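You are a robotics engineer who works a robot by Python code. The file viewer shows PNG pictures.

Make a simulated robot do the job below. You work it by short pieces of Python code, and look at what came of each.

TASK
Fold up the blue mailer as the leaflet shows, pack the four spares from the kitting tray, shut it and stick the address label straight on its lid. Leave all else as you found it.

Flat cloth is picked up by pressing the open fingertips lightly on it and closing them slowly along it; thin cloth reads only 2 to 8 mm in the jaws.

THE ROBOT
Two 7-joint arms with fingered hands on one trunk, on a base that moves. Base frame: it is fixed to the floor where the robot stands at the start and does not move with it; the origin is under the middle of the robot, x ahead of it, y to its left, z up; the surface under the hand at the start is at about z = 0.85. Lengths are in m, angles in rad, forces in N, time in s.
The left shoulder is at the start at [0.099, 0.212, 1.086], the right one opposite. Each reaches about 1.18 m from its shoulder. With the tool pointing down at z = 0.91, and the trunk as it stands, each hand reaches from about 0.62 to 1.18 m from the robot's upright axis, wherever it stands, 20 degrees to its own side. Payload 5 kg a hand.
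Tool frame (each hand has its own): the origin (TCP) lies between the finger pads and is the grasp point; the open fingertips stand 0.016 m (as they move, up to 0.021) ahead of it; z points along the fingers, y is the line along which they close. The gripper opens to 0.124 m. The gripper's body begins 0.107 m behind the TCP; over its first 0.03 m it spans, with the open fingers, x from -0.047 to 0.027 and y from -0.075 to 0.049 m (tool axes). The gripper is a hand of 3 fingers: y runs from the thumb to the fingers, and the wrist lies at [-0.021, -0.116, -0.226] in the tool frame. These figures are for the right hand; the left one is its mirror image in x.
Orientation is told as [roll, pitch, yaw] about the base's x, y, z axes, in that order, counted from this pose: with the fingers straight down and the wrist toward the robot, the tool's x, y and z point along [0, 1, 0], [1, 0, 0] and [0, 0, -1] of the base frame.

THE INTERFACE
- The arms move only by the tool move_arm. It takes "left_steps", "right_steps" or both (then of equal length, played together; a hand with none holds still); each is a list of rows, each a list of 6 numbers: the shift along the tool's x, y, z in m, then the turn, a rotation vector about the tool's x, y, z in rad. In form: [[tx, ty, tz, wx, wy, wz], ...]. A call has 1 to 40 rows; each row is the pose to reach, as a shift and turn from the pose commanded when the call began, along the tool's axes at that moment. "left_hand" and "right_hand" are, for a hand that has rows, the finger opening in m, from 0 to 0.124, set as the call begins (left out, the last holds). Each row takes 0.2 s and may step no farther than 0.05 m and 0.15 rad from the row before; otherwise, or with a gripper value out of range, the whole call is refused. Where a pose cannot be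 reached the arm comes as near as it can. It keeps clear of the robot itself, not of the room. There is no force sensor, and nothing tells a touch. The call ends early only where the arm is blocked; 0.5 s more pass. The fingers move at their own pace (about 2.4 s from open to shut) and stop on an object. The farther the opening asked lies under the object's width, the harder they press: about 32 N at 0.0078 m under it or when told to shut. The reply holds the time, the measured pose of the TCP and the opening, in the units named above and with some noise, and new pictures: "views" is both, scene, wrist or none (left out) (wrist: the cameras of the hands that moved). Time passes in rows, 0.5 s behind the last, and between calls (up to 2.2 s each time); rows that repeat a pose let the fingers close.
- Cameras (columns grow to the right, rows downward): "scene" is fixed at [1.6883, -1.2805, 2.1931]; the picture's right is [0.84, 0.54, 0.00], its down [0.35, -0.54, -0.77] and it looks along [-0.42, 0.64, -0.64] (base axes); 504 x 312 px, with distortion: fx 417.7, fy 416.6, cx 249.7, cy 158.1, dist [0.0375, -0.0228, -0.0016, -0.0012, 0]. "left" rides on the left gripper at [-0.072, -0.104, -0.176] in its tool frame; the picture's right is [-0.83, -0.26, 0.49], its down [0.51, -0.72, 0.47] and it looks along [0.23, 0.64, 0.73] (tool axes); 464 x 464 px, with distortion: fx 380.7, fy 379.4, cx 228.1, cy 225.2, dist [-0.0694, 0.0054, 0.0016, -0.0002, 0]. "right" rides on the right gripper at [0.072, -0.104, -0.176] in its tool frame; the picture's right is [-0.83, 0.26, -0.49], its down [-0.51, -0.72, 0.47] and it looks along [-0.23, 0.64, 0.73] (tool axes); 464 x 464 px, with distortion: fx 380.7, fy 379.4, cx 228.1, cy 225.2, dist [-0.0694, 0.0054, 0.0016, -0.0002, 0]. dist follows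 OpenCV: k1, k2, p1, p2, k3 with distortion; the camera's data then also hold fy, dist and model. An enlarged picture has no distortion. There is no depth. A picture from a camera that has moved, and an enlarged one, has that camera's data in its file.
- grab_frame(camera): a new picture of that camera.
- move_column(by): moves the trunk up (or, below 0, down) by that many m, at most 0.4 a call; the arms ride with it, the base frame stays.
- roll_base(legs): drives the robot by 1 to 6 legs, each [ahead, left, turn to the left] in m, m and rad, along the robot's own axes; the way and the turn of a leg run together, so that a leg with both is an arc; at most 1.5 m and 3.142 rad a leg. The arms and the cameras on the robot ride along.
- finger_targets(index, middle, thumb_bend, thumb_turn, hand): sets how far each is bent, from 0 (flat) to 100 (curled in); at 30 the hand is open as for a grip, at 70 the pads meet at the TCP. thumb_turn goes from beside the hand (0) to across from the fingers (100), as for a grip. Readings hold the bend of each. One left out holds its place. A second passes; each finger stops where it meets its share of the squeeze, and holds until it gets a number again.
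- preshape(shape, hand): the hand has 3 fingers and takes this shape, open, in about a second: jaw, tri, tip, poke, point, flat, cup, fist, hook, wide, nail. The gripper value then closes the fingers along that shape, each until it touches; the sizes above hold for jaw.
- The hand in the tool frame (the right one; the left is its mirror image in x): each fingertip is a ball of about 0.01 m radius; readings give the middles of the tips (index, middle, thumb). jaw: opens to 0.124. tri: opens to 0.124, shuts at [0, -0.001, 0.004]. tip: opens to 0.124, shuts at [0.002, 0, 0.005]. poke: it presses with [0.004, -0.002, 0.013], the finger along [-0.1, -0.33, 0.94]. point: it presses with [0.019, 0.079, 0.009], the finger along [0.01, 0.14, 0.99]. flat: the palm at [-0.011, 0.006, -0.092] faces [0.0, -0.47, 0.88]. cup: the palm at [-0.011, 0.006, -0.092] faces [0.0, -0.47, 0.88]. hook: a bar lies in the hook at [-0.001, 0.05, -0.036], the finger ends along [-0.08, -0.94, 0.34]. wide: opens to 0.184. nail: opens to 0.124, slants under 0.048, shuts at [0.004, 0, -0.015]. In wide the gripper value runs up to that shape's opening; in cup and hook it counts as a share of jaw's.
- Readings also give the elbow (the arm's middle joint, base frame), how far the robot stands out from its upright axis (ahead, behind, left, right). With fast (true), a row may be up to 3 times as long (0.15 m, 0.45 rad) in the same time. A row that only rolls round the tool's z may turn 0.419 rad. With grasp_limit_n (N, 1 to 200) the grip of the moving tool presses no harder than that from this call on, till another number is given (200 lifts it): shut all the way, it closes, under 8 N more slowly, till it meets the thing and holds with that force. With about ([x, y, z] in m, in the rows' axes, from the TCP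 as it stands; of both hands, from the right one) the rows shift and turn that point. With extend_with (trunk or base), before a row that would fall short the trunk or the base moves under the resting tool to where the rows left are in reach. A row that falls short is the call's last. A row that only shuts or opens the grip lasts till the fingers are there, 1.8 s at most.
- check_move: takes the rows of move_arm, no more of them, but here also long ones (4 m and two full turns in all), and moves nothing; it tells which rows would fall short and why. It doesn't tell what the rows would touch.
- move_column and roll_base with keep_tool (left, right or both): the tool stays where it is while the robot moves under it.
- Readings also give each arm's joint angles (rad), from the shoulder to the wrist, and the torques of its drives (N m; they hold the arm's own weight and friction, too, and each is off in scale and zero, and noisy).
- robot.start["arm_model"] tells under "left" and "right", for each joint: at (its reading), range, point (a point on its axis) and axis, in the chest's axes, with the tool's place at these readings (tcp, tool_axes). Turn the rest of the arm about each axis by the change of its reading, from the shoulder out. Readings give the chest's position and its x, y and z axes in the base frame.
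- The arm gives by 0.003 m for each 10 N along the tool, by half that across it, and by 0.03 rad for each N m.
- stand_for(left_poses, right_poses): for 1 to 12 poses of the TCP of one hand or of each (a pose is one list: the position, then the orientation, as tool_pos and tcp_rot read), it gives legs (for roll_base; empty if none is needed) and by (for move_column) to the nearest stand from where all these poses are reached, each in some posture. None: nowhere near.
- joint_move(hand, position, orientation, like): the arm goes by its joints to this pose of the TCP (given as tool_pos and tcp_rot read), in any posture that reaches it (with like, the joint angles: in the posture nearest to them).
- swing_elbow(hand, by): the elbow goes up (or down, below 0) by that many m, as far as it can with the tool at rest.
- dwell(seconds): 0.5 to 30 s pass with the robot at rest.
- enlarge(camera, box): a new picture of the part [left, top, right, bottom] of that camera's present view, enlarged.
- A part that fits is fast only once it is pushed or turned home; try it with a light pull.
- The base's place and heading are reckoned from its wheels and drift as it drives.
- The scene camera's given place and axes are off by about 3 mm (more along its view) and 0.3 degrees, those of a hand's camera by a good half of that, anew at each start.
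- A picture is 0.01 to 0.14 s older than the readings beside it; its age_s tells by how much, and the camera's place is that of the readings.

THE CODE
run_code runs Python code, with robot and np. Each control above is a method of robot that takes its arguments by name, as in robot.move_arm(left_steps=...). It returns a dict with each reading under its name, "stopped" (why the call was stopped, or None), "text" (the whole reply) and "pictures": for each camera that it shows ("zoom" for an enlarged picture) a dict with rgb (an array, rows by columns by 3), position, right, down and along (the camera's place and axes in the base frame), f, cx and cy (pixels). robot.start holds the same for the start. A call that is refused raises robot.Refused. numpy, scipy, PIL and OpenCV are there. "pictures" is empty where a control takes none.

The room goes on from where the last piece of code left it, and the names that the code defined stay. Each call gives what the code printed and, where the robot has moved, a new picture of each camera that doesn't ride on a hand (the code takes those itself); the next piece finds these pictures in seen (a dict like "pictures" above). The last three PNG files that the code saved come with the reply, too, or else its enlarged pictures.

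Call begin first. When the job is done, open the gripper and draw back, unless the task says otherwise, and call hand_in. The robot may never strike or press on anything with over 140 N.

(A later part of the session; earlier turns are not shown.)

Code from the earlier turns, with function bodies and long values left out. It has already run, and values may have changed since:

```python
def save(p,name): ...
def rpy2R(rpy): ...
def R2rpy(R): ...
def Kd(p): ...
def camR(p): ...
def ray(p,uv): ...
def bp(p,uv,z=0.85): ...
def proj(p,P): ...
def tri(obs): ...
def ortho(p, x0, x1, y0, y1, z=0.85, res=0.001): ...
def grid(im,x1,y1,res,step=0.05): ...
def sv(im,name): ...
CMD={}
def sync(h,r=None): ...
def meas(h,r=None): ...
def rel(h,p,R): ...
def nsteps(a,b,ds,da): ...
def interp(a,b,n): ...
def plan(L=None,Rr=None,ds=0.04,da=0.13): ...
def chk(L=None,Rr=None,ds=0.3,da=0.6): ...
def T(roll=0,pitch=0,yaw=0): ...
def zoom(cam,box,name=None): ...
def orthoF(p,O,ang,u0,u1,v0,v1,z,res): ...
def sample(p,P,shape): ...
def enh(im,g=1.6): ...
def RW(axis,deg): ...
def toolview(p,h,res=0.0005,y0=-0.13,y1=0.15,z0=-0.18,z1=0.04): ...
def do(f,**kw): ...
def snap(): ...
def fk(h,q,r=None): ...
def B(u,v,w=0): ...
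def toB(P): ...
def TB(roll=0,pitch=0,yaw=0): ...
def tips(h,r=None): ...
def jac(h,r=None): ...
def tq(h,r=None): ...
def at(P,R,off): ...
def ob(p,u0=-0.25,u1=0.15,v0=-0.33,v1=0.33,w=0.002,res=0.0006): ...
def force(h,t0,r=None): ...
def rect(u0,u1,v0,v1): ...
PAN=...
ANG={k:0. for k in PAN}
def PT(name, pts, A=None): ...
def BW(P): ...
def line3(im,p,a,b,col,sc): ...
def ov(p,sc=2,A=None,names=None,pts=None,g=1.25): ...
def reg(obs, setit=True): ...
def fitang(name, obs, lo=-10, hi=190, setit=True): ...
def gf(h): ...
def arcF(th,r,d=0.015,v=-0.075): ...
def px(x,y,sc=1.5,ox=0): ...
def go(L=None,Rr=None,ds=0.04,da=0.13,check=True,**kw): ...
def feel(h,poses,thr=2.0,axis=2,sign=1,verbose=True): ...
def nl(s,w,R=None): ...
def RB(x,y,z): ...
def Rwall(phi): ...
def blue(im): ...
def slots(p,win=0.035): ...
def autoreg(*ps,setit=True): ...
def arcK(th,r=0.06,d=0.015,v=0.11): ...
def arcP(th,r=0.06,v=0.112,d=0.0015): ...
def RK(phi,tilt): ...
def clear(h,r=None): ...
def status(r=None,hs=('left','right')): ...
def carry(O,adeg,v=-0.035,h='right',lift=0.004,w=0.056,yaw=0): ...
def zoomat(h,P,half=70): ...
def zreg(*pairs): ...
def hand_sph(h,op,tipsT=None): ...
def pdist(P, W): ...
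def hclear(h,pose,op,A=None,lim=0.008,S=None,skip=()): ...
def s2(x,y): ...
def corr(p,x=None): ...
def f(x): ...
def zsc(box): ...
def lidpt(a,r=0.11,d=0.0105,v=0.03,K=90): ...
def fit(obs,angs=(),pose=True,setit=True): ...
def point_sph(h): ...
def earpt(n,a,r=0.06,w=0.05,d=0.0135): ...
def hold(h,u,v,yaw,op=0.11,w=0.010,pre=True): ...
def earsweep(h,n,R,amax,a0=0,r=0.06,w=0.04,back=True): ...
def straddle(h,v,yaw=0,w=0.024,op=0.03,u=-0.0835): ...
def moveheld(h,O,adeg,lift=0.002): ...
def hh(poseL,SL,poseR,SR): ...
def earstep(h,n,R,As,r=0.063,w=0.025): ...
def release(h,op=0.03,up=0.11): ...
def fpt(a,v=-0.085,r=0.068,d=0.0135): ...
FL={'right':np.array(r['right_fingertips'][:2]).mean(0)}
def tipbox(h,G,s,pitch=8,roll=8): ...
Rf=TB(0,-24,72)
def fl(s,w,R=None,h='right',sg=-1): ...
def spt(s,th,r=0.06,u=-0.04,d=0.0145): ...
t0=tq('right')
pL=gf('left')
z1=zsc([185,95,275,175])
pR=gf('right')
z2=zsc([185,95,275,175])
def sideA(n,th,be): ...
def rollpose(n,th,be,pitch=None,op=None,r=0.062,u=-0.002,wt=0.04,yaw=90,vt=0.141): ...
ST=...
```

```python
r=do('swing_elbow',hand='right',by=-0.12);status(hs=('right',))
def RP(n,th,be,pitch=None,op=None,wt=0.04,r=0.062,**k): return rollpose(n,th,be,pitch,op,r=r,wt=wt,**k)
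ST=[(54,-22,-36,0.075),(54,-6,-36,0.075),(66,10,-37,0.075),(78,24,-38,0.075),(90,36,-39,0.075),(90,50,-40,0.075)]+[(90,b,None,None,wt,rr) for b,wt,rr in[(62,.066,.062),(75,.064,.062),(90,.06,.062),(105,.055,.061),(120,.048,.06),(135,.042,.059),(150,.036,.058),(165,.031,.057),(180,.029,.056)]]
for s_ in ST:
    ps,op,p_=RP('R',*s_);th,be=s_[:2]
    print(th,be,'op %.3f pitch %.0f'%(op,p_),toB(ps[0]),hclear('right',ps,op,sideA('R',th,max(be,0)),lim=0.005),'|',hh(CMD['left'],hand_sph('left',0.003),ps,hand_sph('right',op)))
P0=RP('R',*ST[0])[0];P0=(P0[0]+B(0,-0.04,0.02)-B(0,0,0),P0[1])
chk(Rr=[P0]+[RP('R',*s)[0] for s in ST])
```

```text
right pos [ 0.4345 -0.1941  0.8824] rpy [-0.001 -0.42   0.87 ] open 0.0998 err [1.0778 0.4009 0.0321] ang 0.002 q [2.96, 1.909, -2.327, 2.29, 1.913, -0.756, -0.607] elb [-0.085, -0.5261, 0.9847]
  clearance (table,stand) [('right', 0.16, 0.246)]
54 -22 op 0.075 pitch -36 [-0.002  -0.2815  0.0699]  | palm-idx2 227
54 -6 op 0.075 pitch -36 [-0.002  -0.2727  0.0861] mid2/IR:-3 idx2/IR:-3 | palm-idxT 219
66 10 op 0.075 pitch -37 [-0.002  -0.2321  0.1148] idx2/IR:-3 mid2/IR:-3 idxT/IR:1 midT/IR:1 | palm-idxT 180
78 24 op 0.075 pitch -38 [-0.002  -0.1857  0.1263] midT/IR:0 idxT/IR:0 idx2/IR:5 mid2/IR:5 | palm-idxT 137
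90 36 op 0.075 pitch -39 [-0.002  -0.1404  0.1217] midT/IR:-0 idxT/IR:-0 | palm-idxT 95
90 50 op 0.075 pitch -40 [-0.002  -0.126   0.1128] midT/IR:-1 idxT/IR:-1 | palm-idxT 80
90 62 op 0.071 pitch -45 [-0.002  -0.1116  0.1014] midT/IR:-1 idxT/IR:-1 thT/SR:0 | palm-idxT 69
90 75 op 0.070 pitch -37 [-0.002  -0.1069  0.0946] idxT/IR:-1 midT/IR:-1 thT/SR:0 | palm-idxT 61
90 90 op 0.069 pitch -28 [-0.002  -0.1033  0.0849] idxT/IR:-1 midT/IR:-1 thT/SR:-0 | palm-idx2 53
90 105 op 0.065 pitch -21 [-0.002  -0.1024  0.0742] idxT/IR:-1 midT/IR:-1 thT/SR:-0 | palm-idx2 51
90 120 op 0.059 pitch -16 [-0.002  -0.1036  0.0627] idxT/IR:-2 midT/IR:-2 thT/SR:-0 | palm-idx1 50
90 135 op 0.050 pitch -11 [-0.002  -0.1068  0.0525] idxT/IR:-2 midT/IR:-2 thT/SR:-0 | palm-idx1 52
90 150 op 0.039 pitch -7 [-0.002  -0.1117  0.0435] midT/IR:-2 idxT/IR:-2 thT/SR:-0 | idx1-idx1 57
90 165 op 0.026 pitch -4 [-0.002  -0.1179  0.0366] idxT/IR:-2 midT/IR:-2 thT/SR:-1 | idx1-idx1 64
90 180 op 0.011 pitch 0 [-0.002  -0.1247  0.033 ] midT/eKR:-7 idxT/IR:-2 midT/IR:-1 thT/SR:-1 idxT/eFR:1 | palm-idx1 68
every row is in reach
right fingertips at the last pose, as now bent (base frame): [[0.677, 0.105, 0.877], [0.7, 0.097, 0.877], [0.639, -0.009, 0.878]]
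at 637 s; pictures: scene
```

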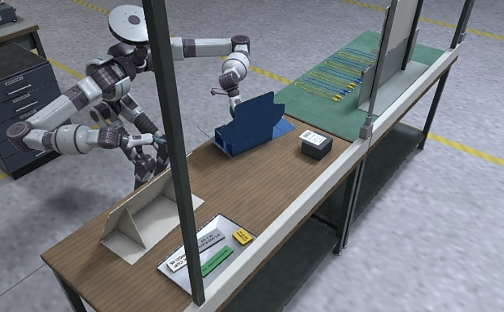

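```python
go(Rr=[P0],rh=0.075,ds=0.025)
def rollstep(h,n,s_,t0,**kw):
    k='Rr' if h=='right' else 'L';hk='rh' if h=='right' else 'lh'
    ps,op,p_=RP(n,*s_,**kw)
    r=go(**{k:[ps],hk:op},ds=0.007,da=0.05,quiet=True)
    print(s_[:2],'F',(-force(h,t0)).round(1),'err',((meas(h)[0]-CMD[h][0])*1000).round(1),'op %.3f/%.3f'%(op,r[h+'_opening']),toB(tips(h))[[0,1,2]][:,1:].ravel().round(3),[float(x) for x in clear(h)])
    return r
t0=tq('right')
for s_ in ST[:6]:
    r=rollstep('right','R',s_,t0)
    if r['stopped']:break
status(hs=('right',))
A=sideA('R',90,50)
pL=gf('left');pR=gf('right');z1=zsc([185,95,275,175])
sv(np.hstack([ov(p,1.5,A) for p in(pL,pR)]),'a.png');sv(ov(z1,2,A),'b.png')
```

```text
right pos [ 0.5896 -0.1362  0.9384] rpy [ 0.004 -0.631  1.184] open 0.0745 err [ 2.4492 -2.0644 -1.4601] ang 0.006 q [2.538, 1.372, -2.033, 1.873, 2.88, -0.7, -1.442] elb [0.1184, -0.5272, 1.1118]
  clearance (table,stand) [('right', 0.119, 0.094)]
(54, -22) F [ 8.1  8.1 -7.5] err [-0.  -0.8 -1.3] op 0.075/0.074 [-0.241  0.093 -0.241  0.092 -0.319  0.038] [0.101, 0.075]
(54, -6) F [10.8 13.2 -6. ] err [ 0.9 -0.3 -1.4] op 0.075/0.074 [-0.231  0.109 -0.232  0.108 -0.309  0.054] [0.117, 0.082]
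(66, 10) F [14.9 17.4 -5.2] err [-1.9 -0.3 -0.4] op 0.075/0.074 [-0.192  0.139 -0.192  0.138 -0.269  0.083] [0.146, 0.098]
(78, 24) F [11.4 18.5 -9.3] err [ 0.4  0.  -0.5] op 0.075/0.076 [-0.145  0.151 -0.145  0.15  -0.222  0.092] [0.153, 0.104]
(90, 36) F [ 9.9 16.3 -9.9] err [ 1.2 -1.6 -0.7] op 0.075/0.075 [-0.103  0.146 -0.102  0.147 -0.177  0.087] [0.146, 0.109]
(90, 50) F [15.4 20.3 -9.2] err [ 0.4 -0.8  0.9] op 0.075/0.077 [-0.087  0.141 -0.087  0.14  -0.162  0.079] [0.134, 0.107]
right pos [0.6616 0.046  0.9637] rpy [-0.002 -0.699  1.184] open 0.0769 err [ 0.3555 -0.7959  0.8573] ang 0.002 q [2.035, 1.068, -1.41, 1.857, 2.468, -0.475, -1.009] elb [0.2568, -0.4643, 1.0467]
  clearance (table,stand) [('right', 0.134, 0.107)]
at 648 s; pictures: scene, a.png, b.png
```

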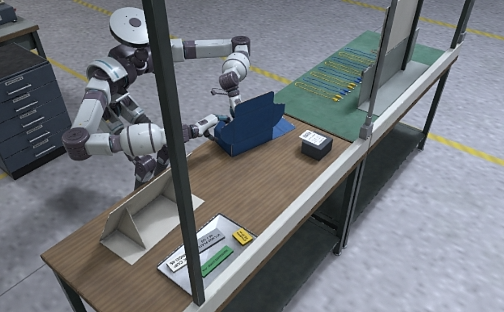

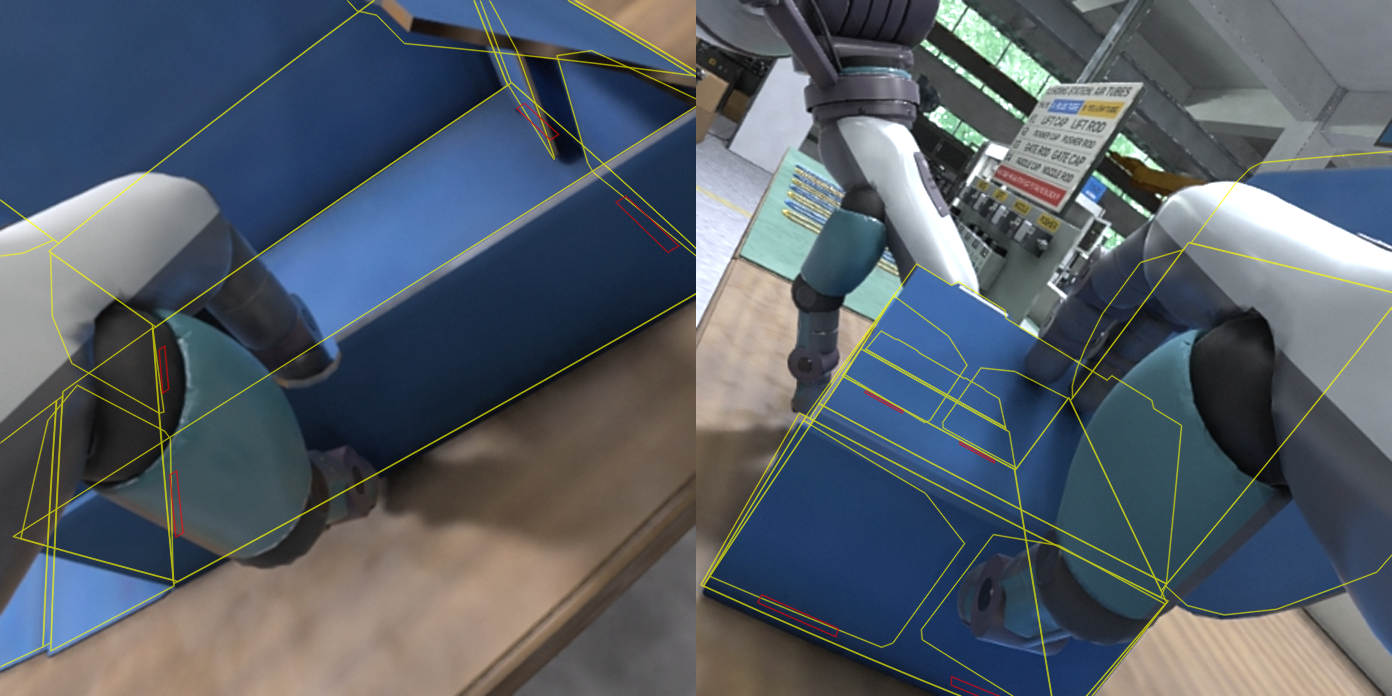

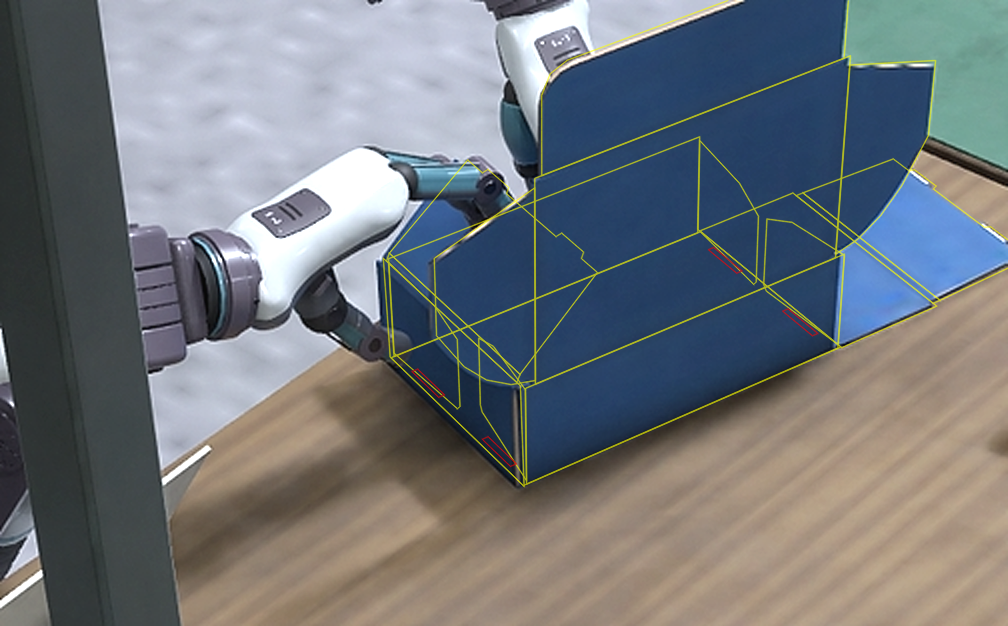

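```python
t0=tq('right')
for s_ in ST[6:11]:
    r=rollstep('right','R',s_,t0)
    if r['stopped']:break
A=sideA('R',90,120)
pL=gf('left');pR=gf('right');z1=zsc([185,95,275,175])
sv(np.hstack([ov(p,1.5,A) for p in(pL,pR)]),'a.png');sv(ov(z1,2,A),'b.png')
```

```text
(90, 62) F [ 6.7  7.5 -2.2] err [ 2.6 -0.6 -1. ] op 0.071/0.071 [-0.075  0.131 -0.078  0.129 -0.143  0.064] [0.104, 0.099]
(90, 75) F [-0.4  2.5 -1. ] err [ 1.7 -0.3  0.2] op 0.070/0.071 [-0.067  0.118 -0.067  0.118 -0.141  0.065] [0.124, 0.116]
(90, 90) F [-4.1 -1.4 -1.6] err [ 0.5  0.1 -0.1] op 0.069/0.069 [-0.062  0.102 -0.063  0.103 -0.141  0.06 ] [0.138, 0.134]
(90, 105) F [-4.6 -5.  -1.3] err [-0.  -1.8  0.4] op 0.065/0.066 [-0.062  0.086 -0.061  0.086 -0.143  0.055] [0.147, 0.146]
(90, 120) F [-8.9 -7.9  1. ] err [ 0.4 -0.9  1.1] op 0.059/0.058 [-0.066  0.07  -0.065  0.07  -0.14   0.049] [0.15, 0.151]
at 654 s; pictures: scene, a.png, b.png
```

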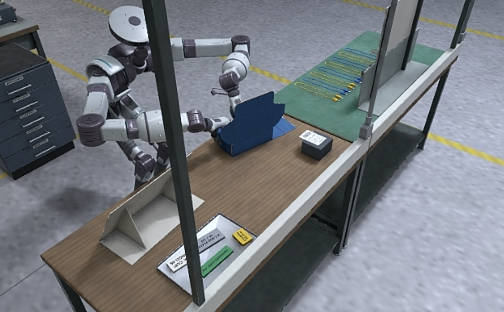

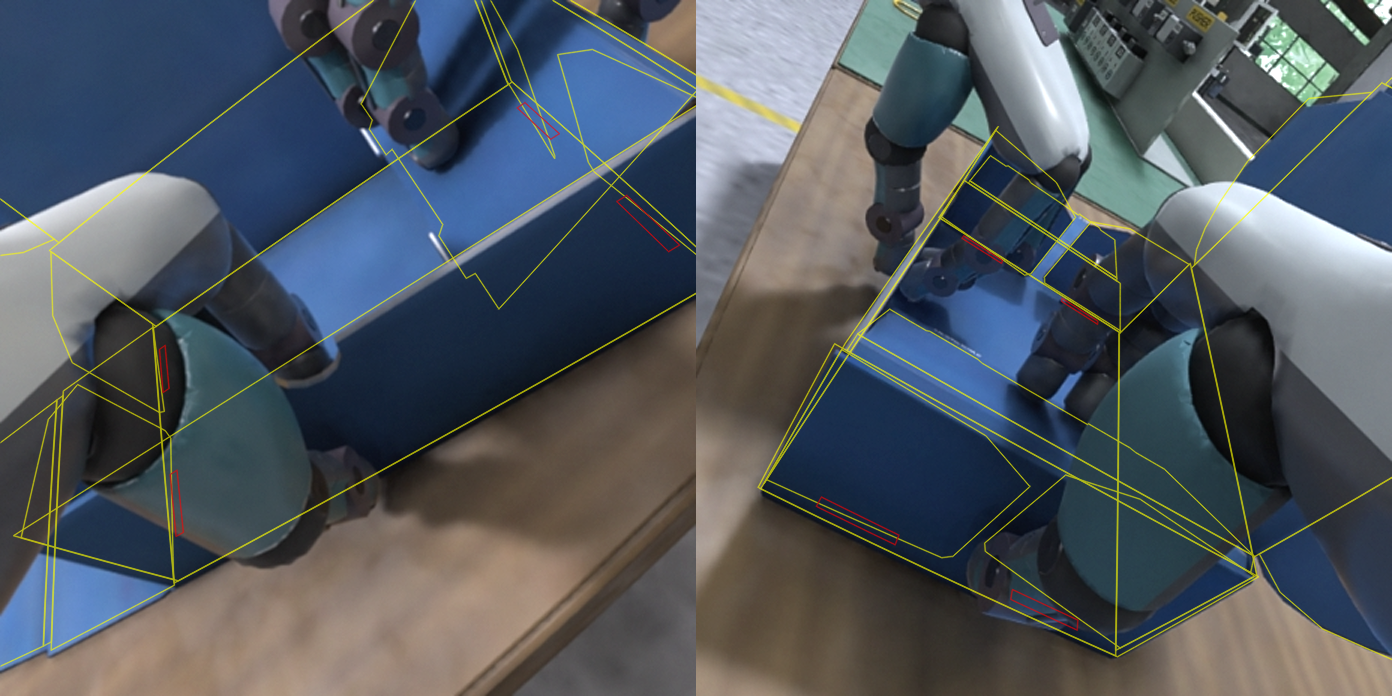

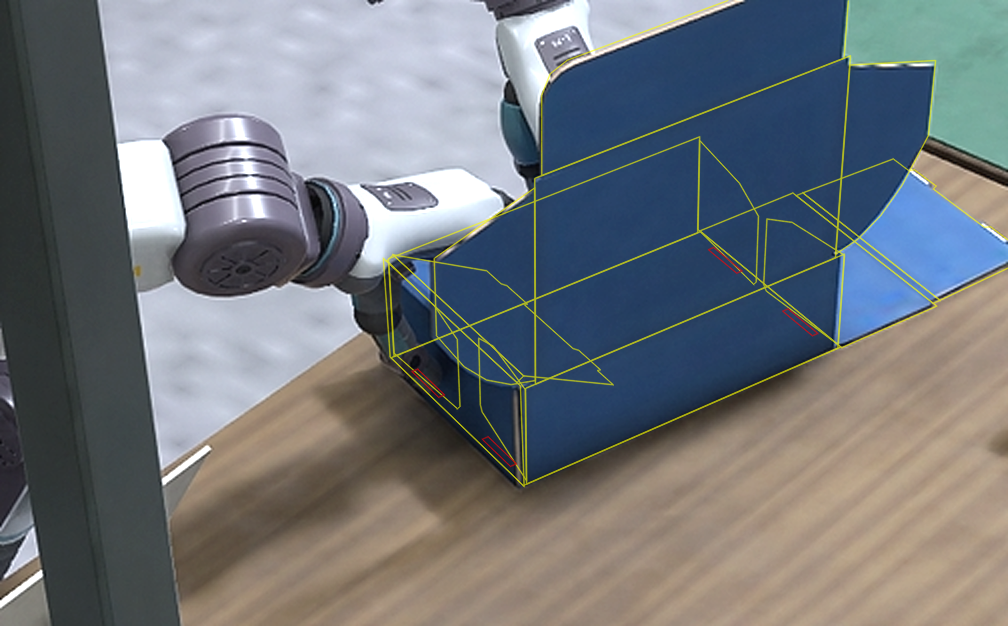

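```python
t0=tq('right');pp=[]
for s_ in ST[11:]:
    r=rollstep('right','R',s_,t0)
    if s_[1]>=150: pp.append(zoom('left',[270,0,464,194]))
    if r['stopped']:break
sv(np.hstack([ov(p,1.2,names=['base']) for p in pp]),'a.png')
pR=gf('right');sv(ov(pR,1.5,sideA('R',90,180)),'b.png')
```

```text
(90, 135) F [-1.3  2.4  0.5] err [ 1.2 -0.8 -0.9] op 0.050/0.050 [-0.072  0.053 -0.071  0.054 -0.138  0.043] [0.151, 0.157]
(90, 150) F [-1.6  1.4 -0.7] err [ 0.3 -0.9 -0.4] op 0.039/0.043 [-0.082  0.042 -0.079  0.042 -0.139  0.037] [0.148, 0.161]
(90, 165) F [-0.6  1.4 -1.6] err [ 1.4 -1.1 -0.7] op 0.026/0.031 [-0.096  0.034 -0.092  0.034 -0.137  0.033] [0.146, 0.161]
(90, 180) F [-1.9  0.7 -0.3] err [ 0.1 -0.3  2.1] op 0.011/0.016 [-0.11   0.031 -0.109  0.032 -0.134  0.035] [0.15, 0.169]
at 658 s; pictures: scene, a.png, b.png
```

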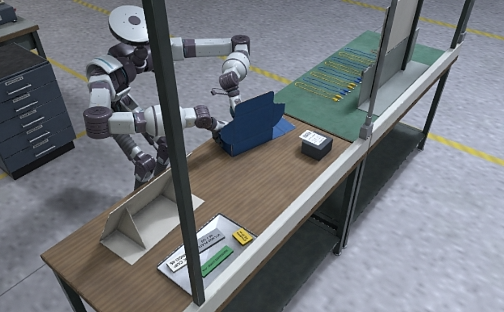

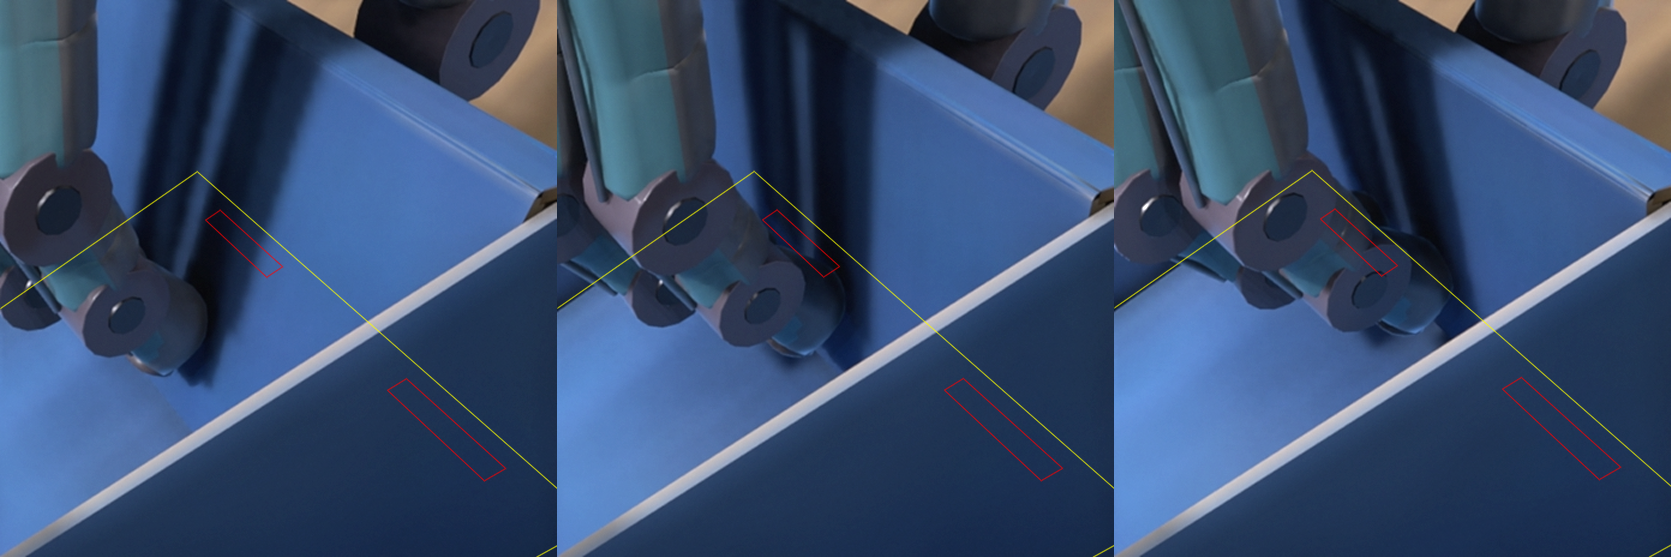

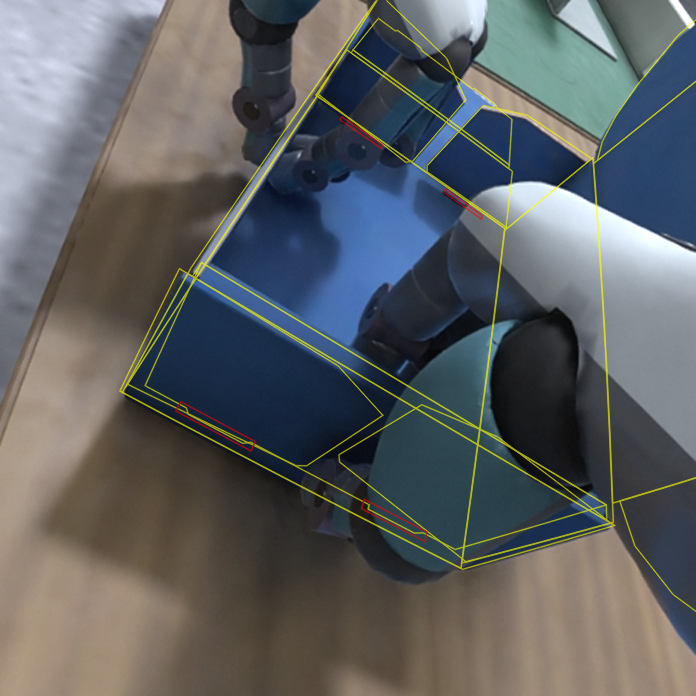

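```python
go(Rr=[(CMD['right'][0]+B(0,-0.002,0)-B(0,0,0),None)],rh=0.0,quiet=True)
r=go(Rr=[(None,None)],rh=0.0);print(toB(tips('right')),r['right_bend'])
p1=zoom('left',[270,0,464,194])
r=go(Rr=[(None,None)],rh=0.03);print(toB(tips('right')),r['right_bend'])
p2=zoom('left',[270,0,464,194])
sv(np.hstack([ov(p,1.5,names=['base']) for p in(p1,p2)]),'a.png')
pR=gf('right');sv(ov(pR,1.5,sideA('R',90,180)),'b.png')
```

```text
right pos [0.6619 0.0473 0.8851] rpy [ 0.004 -0.006  1.184] open 0.0119 err [0.9441 1.2089 2.1   ] ang 0.007 q [2.382, 0.831, -1.798, 1.751, 1.913, -0.846, -0.379] elb [0.3406, -0.3919, 1.1504]
  clearance (table,stand) [('right', 0.15, 0.168)]
[[-0.0083 -0.1116  0.0312]
 [ 0.0142 -0.11    0.0318]
 [-0.0011 -0.1343  0.0343]] [68.0, 67.0, 68.0, 100.0]
right pos [0.6617 0.046  0.8835] rpy [0.004 0.    1.183] open 0.0303 err [ 0.7441 -0.0911  0.5   ] ang 0.004 q [2.382, 0.833, -1.799, 1.751, 1.909, -0.848, -0.379] elb [0.3402, -0.3921, 1.1556]
  clearance (table,stand) [('right', 0.149, 0.167)]
[[-0.0099 -0.1026  0.0282]
 [ 0.0146 -0.1017  0.0291]
 [-0.0012 -0.1528  0.0302]] [60.0, 60.0, 60.0, 100.0]
at 661 s; pictures: scene, a.png, b.png
```

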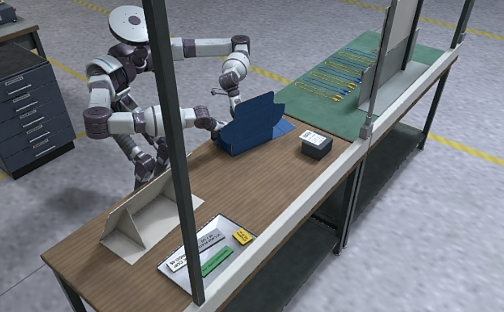

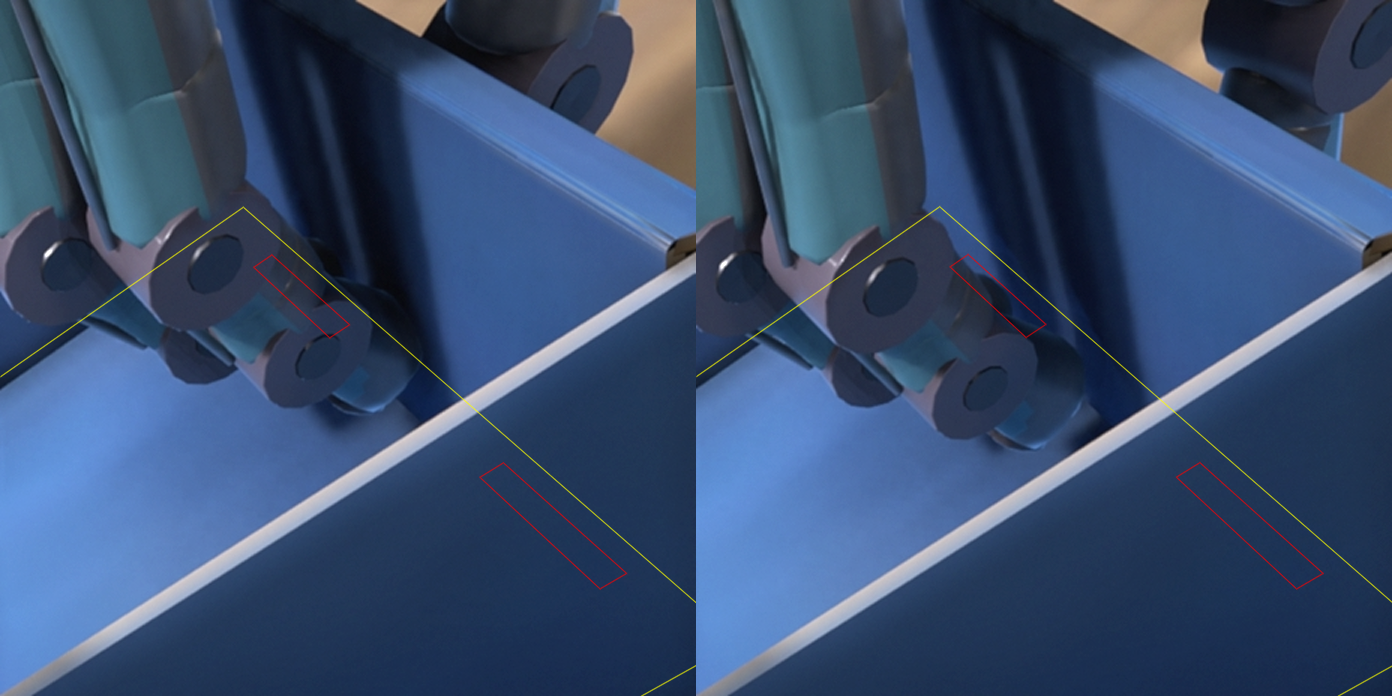

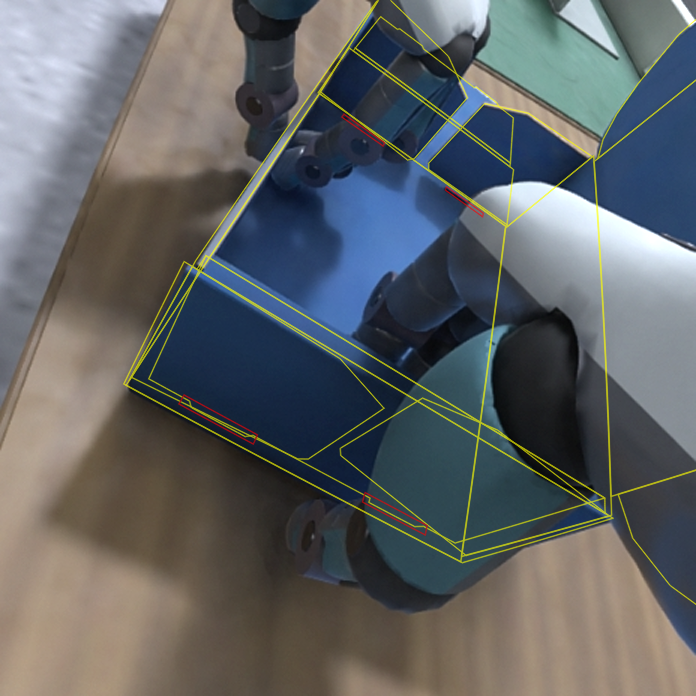

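```python
ANG.update(sideA('R',90,180));ANG.update(eKR=90,eFR=90)
go(Rr=[(CMD['right'][0]+[0,0,0.1],None),(B(-0.06,-0.22,0.17),TB(0,0,60))],ds=0.02)
go(L=[(CMD['left'][0]+[0,0,0.011],None)],ds=0.004,quiet=True)
release('left')
go(L=[(B(-0.01,0.10,0.14),TB(0,0,-60))],lh=0.124)
pL=gf('left');c=proj(pL,B(0,-0.12,0.02))[0];print(c)
p=zoom('left',[c[0]-90,max(0,c[1]-90),c[0]+90,max(0,c[1]-90)+180])
sv(np.hstack([ov(pL,1.5),ov(p,1.5,names=[],g=1.8)]),'a.png');sv(ov(zsc([185,95,275,175]),2,names=[]),'b.png')
```

```text
right pos [ 0.5725 -0.0176  1.0217] rpy [ 0.    -0.001  0.659] open 0.0302 err [0.5566 0.6233 1.7   ] ang 0.001 q [2.62, 1.063, -1.726, 2.093, 1.604, -1.058, 0.426] elb [0.2362, -0.4634, 1.1989]
  clearance (table,stand) [('right', 0.289, 0.271)]
left pos [0.742  0.2574 0.9878] rpy [-0.001 -0.008 -1.436] open 0.1219 err [ 2.5167 -1.5596 -2.2   ] ang 0.008 q [2.154, 0.644, -1.253, 1.356, 1.911, -1.36, -0.728] elb [0.3922, 0.6208, 1.0917]
  clearance (table,stand) [('left', 0.23, 0.579)]
[315.8447 142.8253]
at 670 s; pictures: scene, a.png, b.png
```

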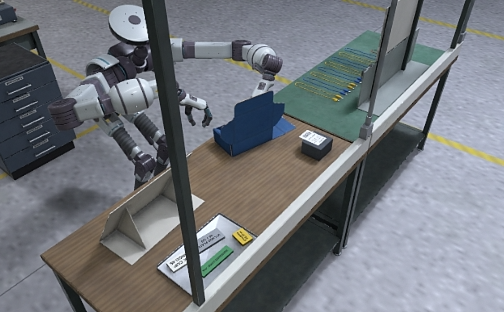

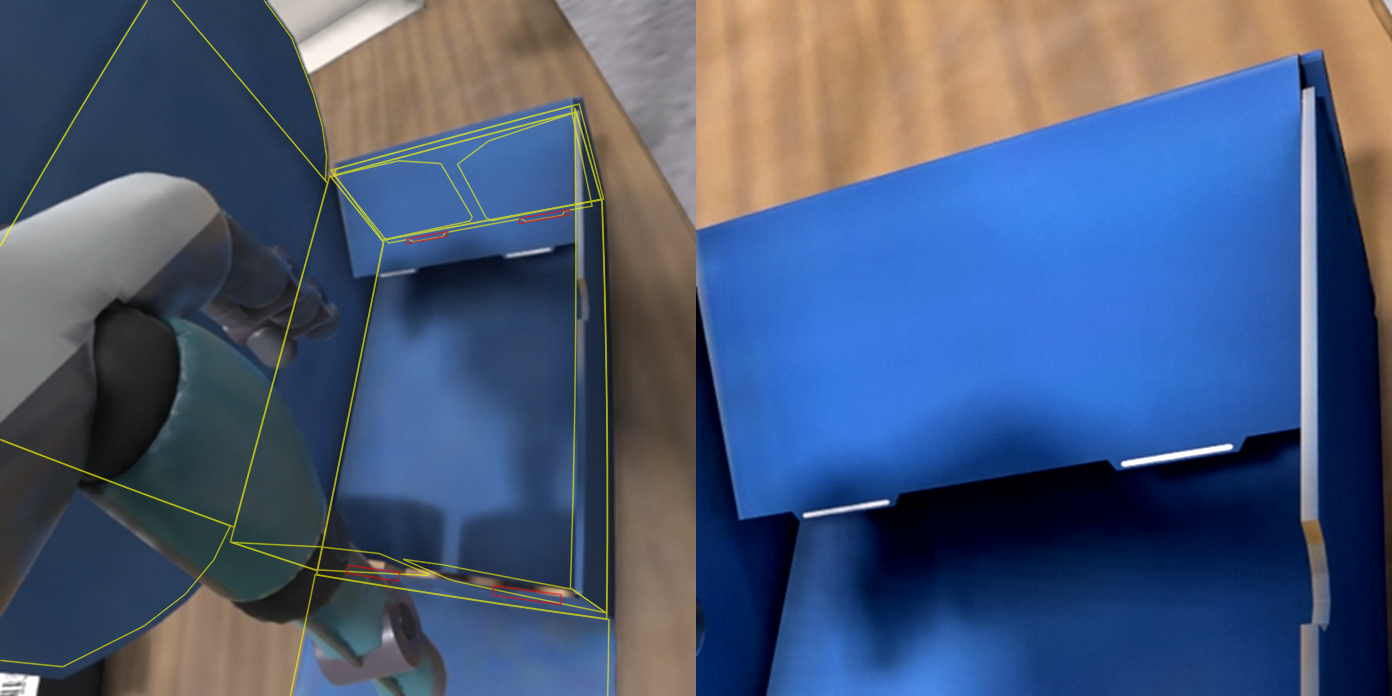

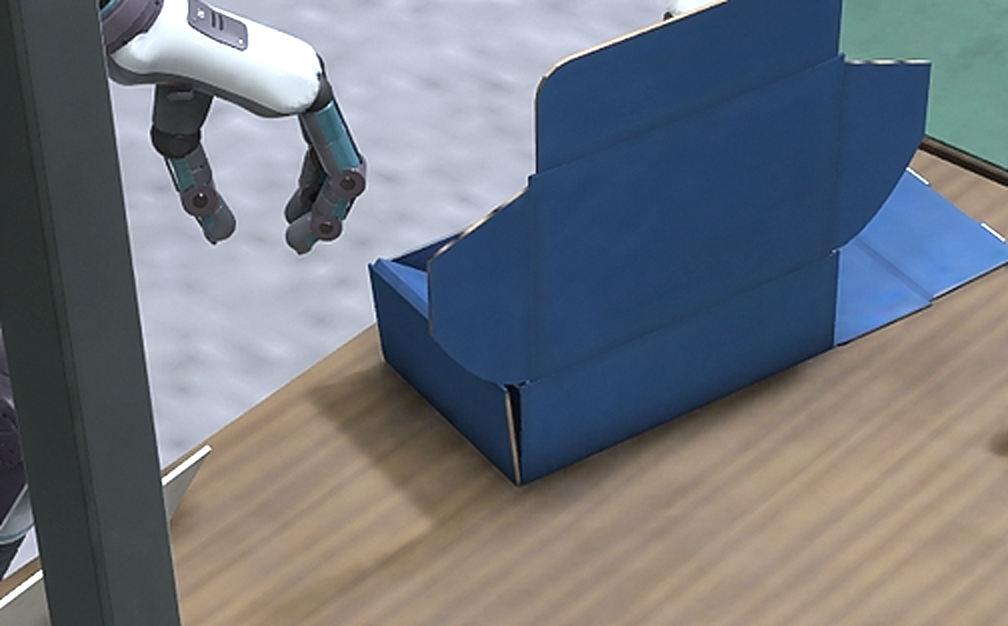

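```python
fit([(pL,px(354,277),'IR',(.076,-.296,-.003)),(pL,px(528,252),'IR',(-.0435,-.299,-.003)),(pL,px(398,273),'IR',(.0435,-.299,-.003)),(pL,px(582,97),'SR',(-.083,-.21,-.003))],['SR','pR','IR'],pose=False)
print(hclear('left',(B(-0.005,0.035,0.012),TB(0,0,-80)),0.085,lim=0.02))
ps,op,p_=RP('R',90,130,None,None,0.045,0.06)
print(hh((B(-0.005,0.035,0.012),TB(0,0,-80)),hand_sph('left',0.085),ps,hand_sph('right',op)))
ps,op,p_=RP('R',90,180,None,None,0.022,0.064)
print(hh((B(-0.005,0.035,0.012),TB(0,0,-80)),hand_sph('left',0.085),ps,hand_sph('right',op)))
```

```text
O [ 0.7108 -0.4202] a -42.81 {'SR': 88.4, 'pR': -123.9, 'IR': 250.0} res [1.4 1.2 0.7 1.9]
idxT/base:-6 midT/base:-6 thT/base:-4 idxT/table:-3 midT/table:-3 thT/table:-1 idx2/base:9 mid2/base:9 idx2/table:12 mid2/table:12 th2/base:14 th2/table:17
idx1-idx2 12
idx1-idx1 26
at 670 s; pictures: none, as the robot has not moved
```

```python
ANG.update(SR=88,pR=63,IR=63)
hold('left',-0.005,0.05,-80,op=0.05)
psA,op,p_=RP('R',90,118,None,None,0.045,0.064,vt=0.147)
print(op,p_,hclear('right',psA,op,lim=0.012),hh(CMD['left'],hand_sph('left',0.05),psA,hand_sph('right',op)))
go(Rr=[(psA[0]+[0,0,0.08],psA[1])],rh=op)
go(Rr=[psA],ds=0.015,quiet=True)
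t0=tq('right')
for s_ in[(90,135,None,None,.04,.063),(90,150,None,None,.032,.063),(90,165,None,None,.025,.064)]:
    r=rollstep('right','R',s_,t0,vt=0.143)
pL=gf('left');c=proj(pL,B(0,-0.12,0.01))[0];print(c)
zb=[int(c[0]-85),int(max(0,c[1]-100)),int(c[0]+85),int(max(0,c[1]-100)+170)]
p=zoom('left',zb)
sv(np.hstack([ov(pL,1.5,sideA('R',90,165)),ov(p,1.5,names=['base'],g=1.8)]),'a.png')
```

```text
left pos [0.7267 0.2091 0.8686] rpy [ 0.    -0.002 -1.78 ] open 0.0512 err [ 1.538  -1.6943  8.6   ] ang 0.005 q [2.025, 0.539, -1.288, 1.285, 1.944, -1.401, -1.079] elb [0.4191, 0.5774, 1.0356]
  clearance (table,stand) [('left', 0.135, 0.52)]
0.06950065867786558 -16.012170638463953 thT/SR:4 idxT/IR:7 midT/IR:7 thT/eFR:8 thT/eKR:10 th2/SR:11 idx1-idx2 30
right pos [0.6695 0.0656 0.9943] rpy [-0.003 -0.28   1.182] open 0.0673 err [ 0.1533 -0.981   2.9733] ang 0.003 q [2.318, 0.908, -1.571, 1.777, 2.018, -0.78, -0.445] elb [0.3156, -0.4172, 1.1386]
  clearance (table,stand) [('right', 0.229, 0.18)]
(90, 135) F [ 1.6  1.5 -0.2] err [ 1.1 -0.7 -0.7] op 0.055/0.054 [-0.069  0.051 -0.07   0.051 -0.143  0.04 ] [0.151, 0.161]
(90, 150) F [-6.2 -4.1  2.2] err [-0.3 -1.2 -0.8] op 0.043/0.047 [-0.079  0.037 -0.079  0.037 -0.144  0.032] [0.145, 0.162]
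(90, 165) F [-2.3 -1.4  0.6] err [-0.  -0.1 -0.6] op 0.030/0.035 [-0.091  0.027 -0.09   0.028 -0.142  0.025] [0.141, 0.164]
[204.2994 127.4947]
at 679 s; pictures: scene, a.png
```

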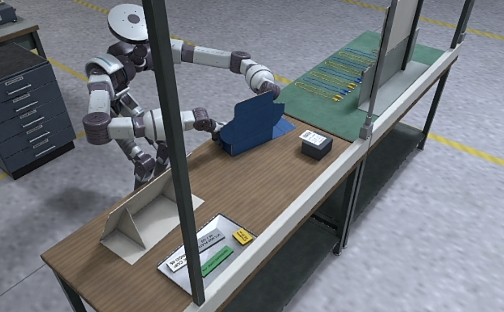

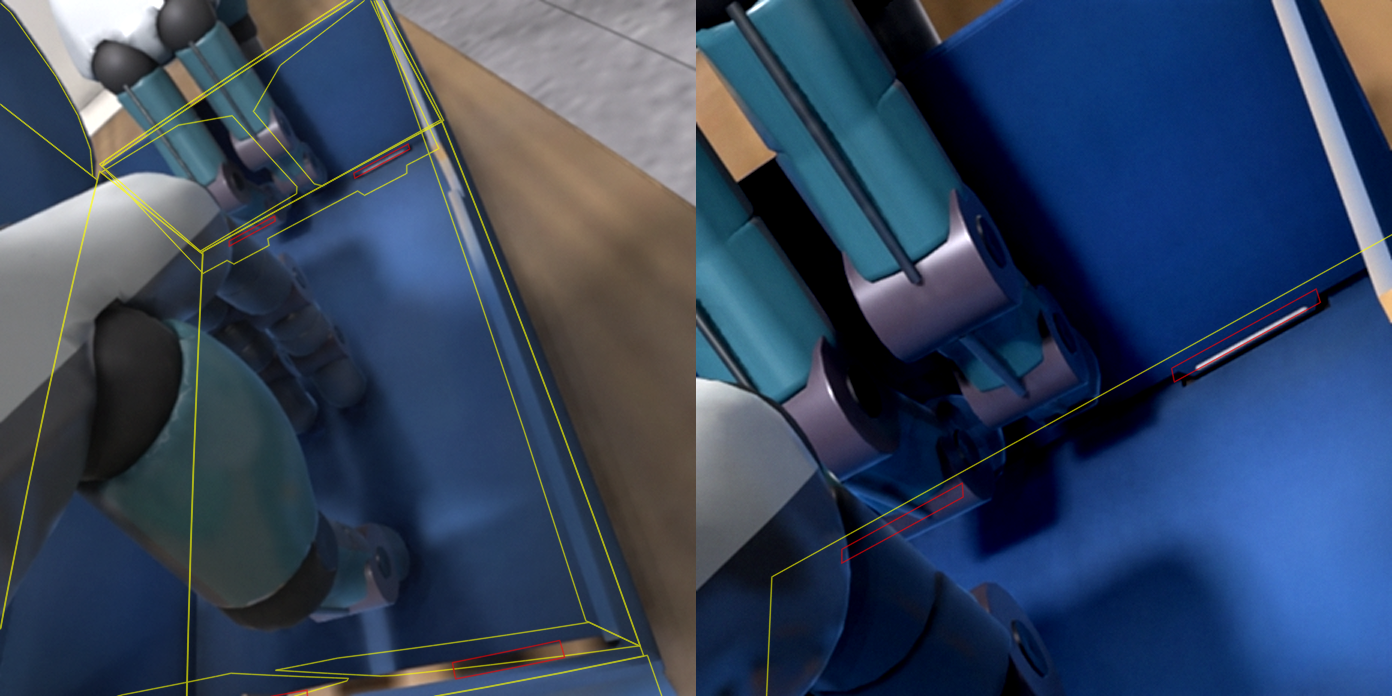

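```python
import inspect
print({k:(v[0],v[1],v[2],np.round(v[3],3).tolist()) for k,v in PAN.items()})
pL=gf('left');pR=gf('right')
sv(np.hstack([ov(pL,2,names=[]),ov(pR,2,names=[])]),'a.png')
z=zoom('left',zb,'b.png')
status()
```

```text
{'base': (None, None, None, [[-0.082, -0.128], [0.082, -0.128], [0.082, 0.128], [-0.082, 0.128]]), 'F': ('base', (-0.082, 0), (0, 1), [[-0.164, -0.126], [-0.082, -0.126], [-0.082, 0.126], [-0.164, 0.126]]), 'K': ('base', (0.082, 0), (0, -1), [[0.082, -0.126], [0.162, -0.126], [0.162, 0.126], [0.082, 0.126]]), 'lid': ('K', (0.162, 0), (0, -1), [[0.162, -0.118], [0.322, -0.118], [0.322, 0.118], [0.162, 0.118]]), 'tuck': ('lid', (0.322, 0), (0, -1), [[0.322, -0.113], [0.38, -0.113], [0.393, -0.107], [0.398, -0.095], [0.398, 0.095], [0.393, 0.107], [0.38, 0.113], [0.322, 0.113]]), 'eFL': ('F', (0, 0.1255), (1, 0), [[-0.085, 0.126], [-0.085, 0.2], [-0.089, 0.203], [-0.145, 0.203], [-0.157, 0.178], [-0.161, 0.126]]), 'eKL': ('K', (0, 0.1255), (1, 0), [[0.085, 0.126], [0.085, 0.2], [0.089, 0.203], [0.145, 0.203], [0.157, 0.178], [0.161, 0.126]]), 'wL': ('lid', (0, 0.118), (1, 0), [[0.165, 0.118], [0.17, 0.136], [0.182, 0.154], [0.2, 0.17], [0.233, 0.189], [0.292, 0.189], [0.315, 0.118]]), 'SL': ('base', (0, 0.128), (1, 0), [[-0.083, 0.128], [0.083, 0.128], [0.083, 0.21], [-0.083, 0.21]]), 'pL': ('SL', (0, 0.21), (1, 0), [[-0.079, 0.21], [0.079, 0.21], [0.079, 0.216], [-0.079, 0.216]]), 'IL': ('pL', (0, 0.216), (1, 0), [[-0.079, 0.216], [-0.076, 0.296], [-0.058, 0.296], [-0.056, 0.3], [-0.031, 0.3], [-0.029, 0.296], [0.029, 0.296], [0.031, 0.3], [0.056, 0.3], [0.058, 0.296], [0.076, 0.296], [0.079, 0.216]]), 'eFR': ('F', (0, -0.1255), (-1, 0), [[-0.085, -0.126], [-0.085, -0.2], [-0.089, -0.203], [-0.145, -0.203], [-0.157, -0.178], [-0.161, -0.126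]]), 'eKR': ('K', (0, -0.1255), (-1, 0), [[0.085, -0.126], [0.085, -0.2], [0.089, -0.203], [0.145, -0.203], [0.157, -0.178], [0.161, -0.126]]), 'wR': ('lid', (0, -0.118), (-1, 0), [[0.165, -0.118], [0.17, -0.136], [0.182, -0.154], [0.2, -0.17], [0.233, -0.189], [0.292, -0.189], [0.315, -0.118]]), 'SR': ('base', (0, -0.128), (-1, 0), [[-0.083, -0.128], [0.083, -0.128], [0.083, -0.21], [-0.083, -0.21]]), 'pR': ('SR', (0, -0.21), (-1, 0), [[-0.079, -0.21], [0.079, -0.21], [0.079, -0.216], [-0.079, -0.216]]), 'IR': ('pR', (0, -0.216), (-1, 0), [[-0.079, -0.216], [-0.076, -0.296], [-0.058, -0.296], [-0.056, -0.3], [-0.031, -0.3], [-0.029, -0.296], [0.029, -0.296], [0.031, -0.3], [0.056, -0.3], [0.058, -0.296], [0.076, -0.296], [0.079, -0.216]])}
left pos [0.7259 0.2104 0.8701] rpy [ 0.003 -0.001 -1.785] open 0.0502 err [ 0.738  -0.3943 10.1   ] ang 0.003 q [2.019, 0.539, -1.299, 1.279, 1.948, -1.395, -1.093] elb [0.4172, 0.5785, 1.0402]
right pos [0.6643 0.0542 0.8796] rpy [-0.001 -0.05   1.178] open 0.0354 err [-0.003  -0.0646 -0.6243] ang 0.005 q [2.264, 0.846, -1.684, 1.756, 1.843, -0.845, -0.367] elb [0.3339, -0.3971, 1.1256]
  clearance (table,stand) [('left', 0.134, 0.522), ('right', 0.141, 0.164)]
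at 679 s; pictures: a.png, b.png
```

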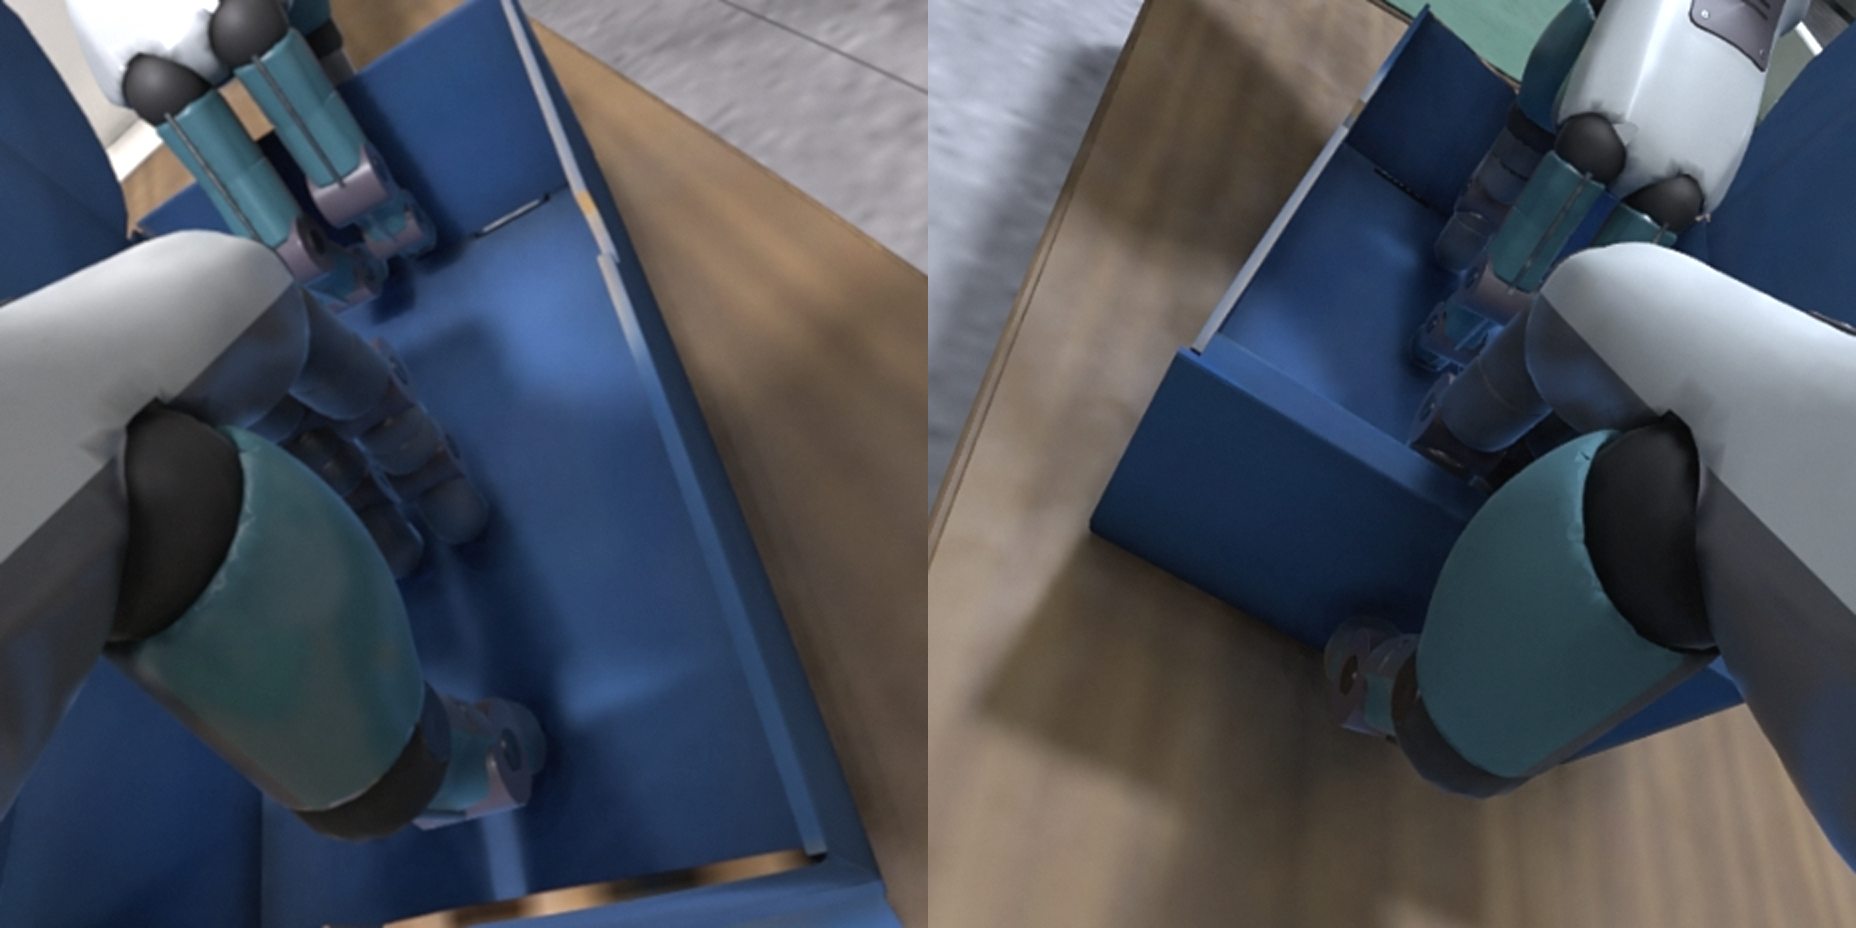

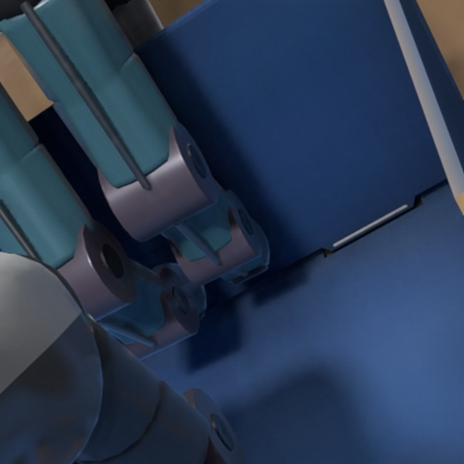

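```python
t0=tq('right')
ims=[]
zb2=[215,70,305,160]
ims.append(zoom('left',zb2)['rgb'])
rollstep('right','R',(90,173,None,None,.023,.064),t0,vt=0.143)
ims.append(zoom('left',zb2)['rgb'])
rollstep('right','R',(90,180,None,None,.022,.064),t0,vt=0.143)
ims.append(zoom('left',zb2)['rgb'])
sv(enh(np.hstack(ims).astype(np.uint8),1.4),'a.png')
```

```text
(90, 173) F [ 0.9 -0.1  2.7] err [ 0.1 -1.8  1.1] op 0.021/0.017 [-0.109  0.025 -0.107  0.024 -0.135  0.028] [0.144, 0.167]
(90, 180) F [0.7 5.1 2.6] err [0.6 2.2 0.9] op 0.014/0.014 [-0.108  0.021 -0.108  0.022 -0.134  0.025] [0.145, 0.169]
at 681 s; pictures: scene, a.png
```

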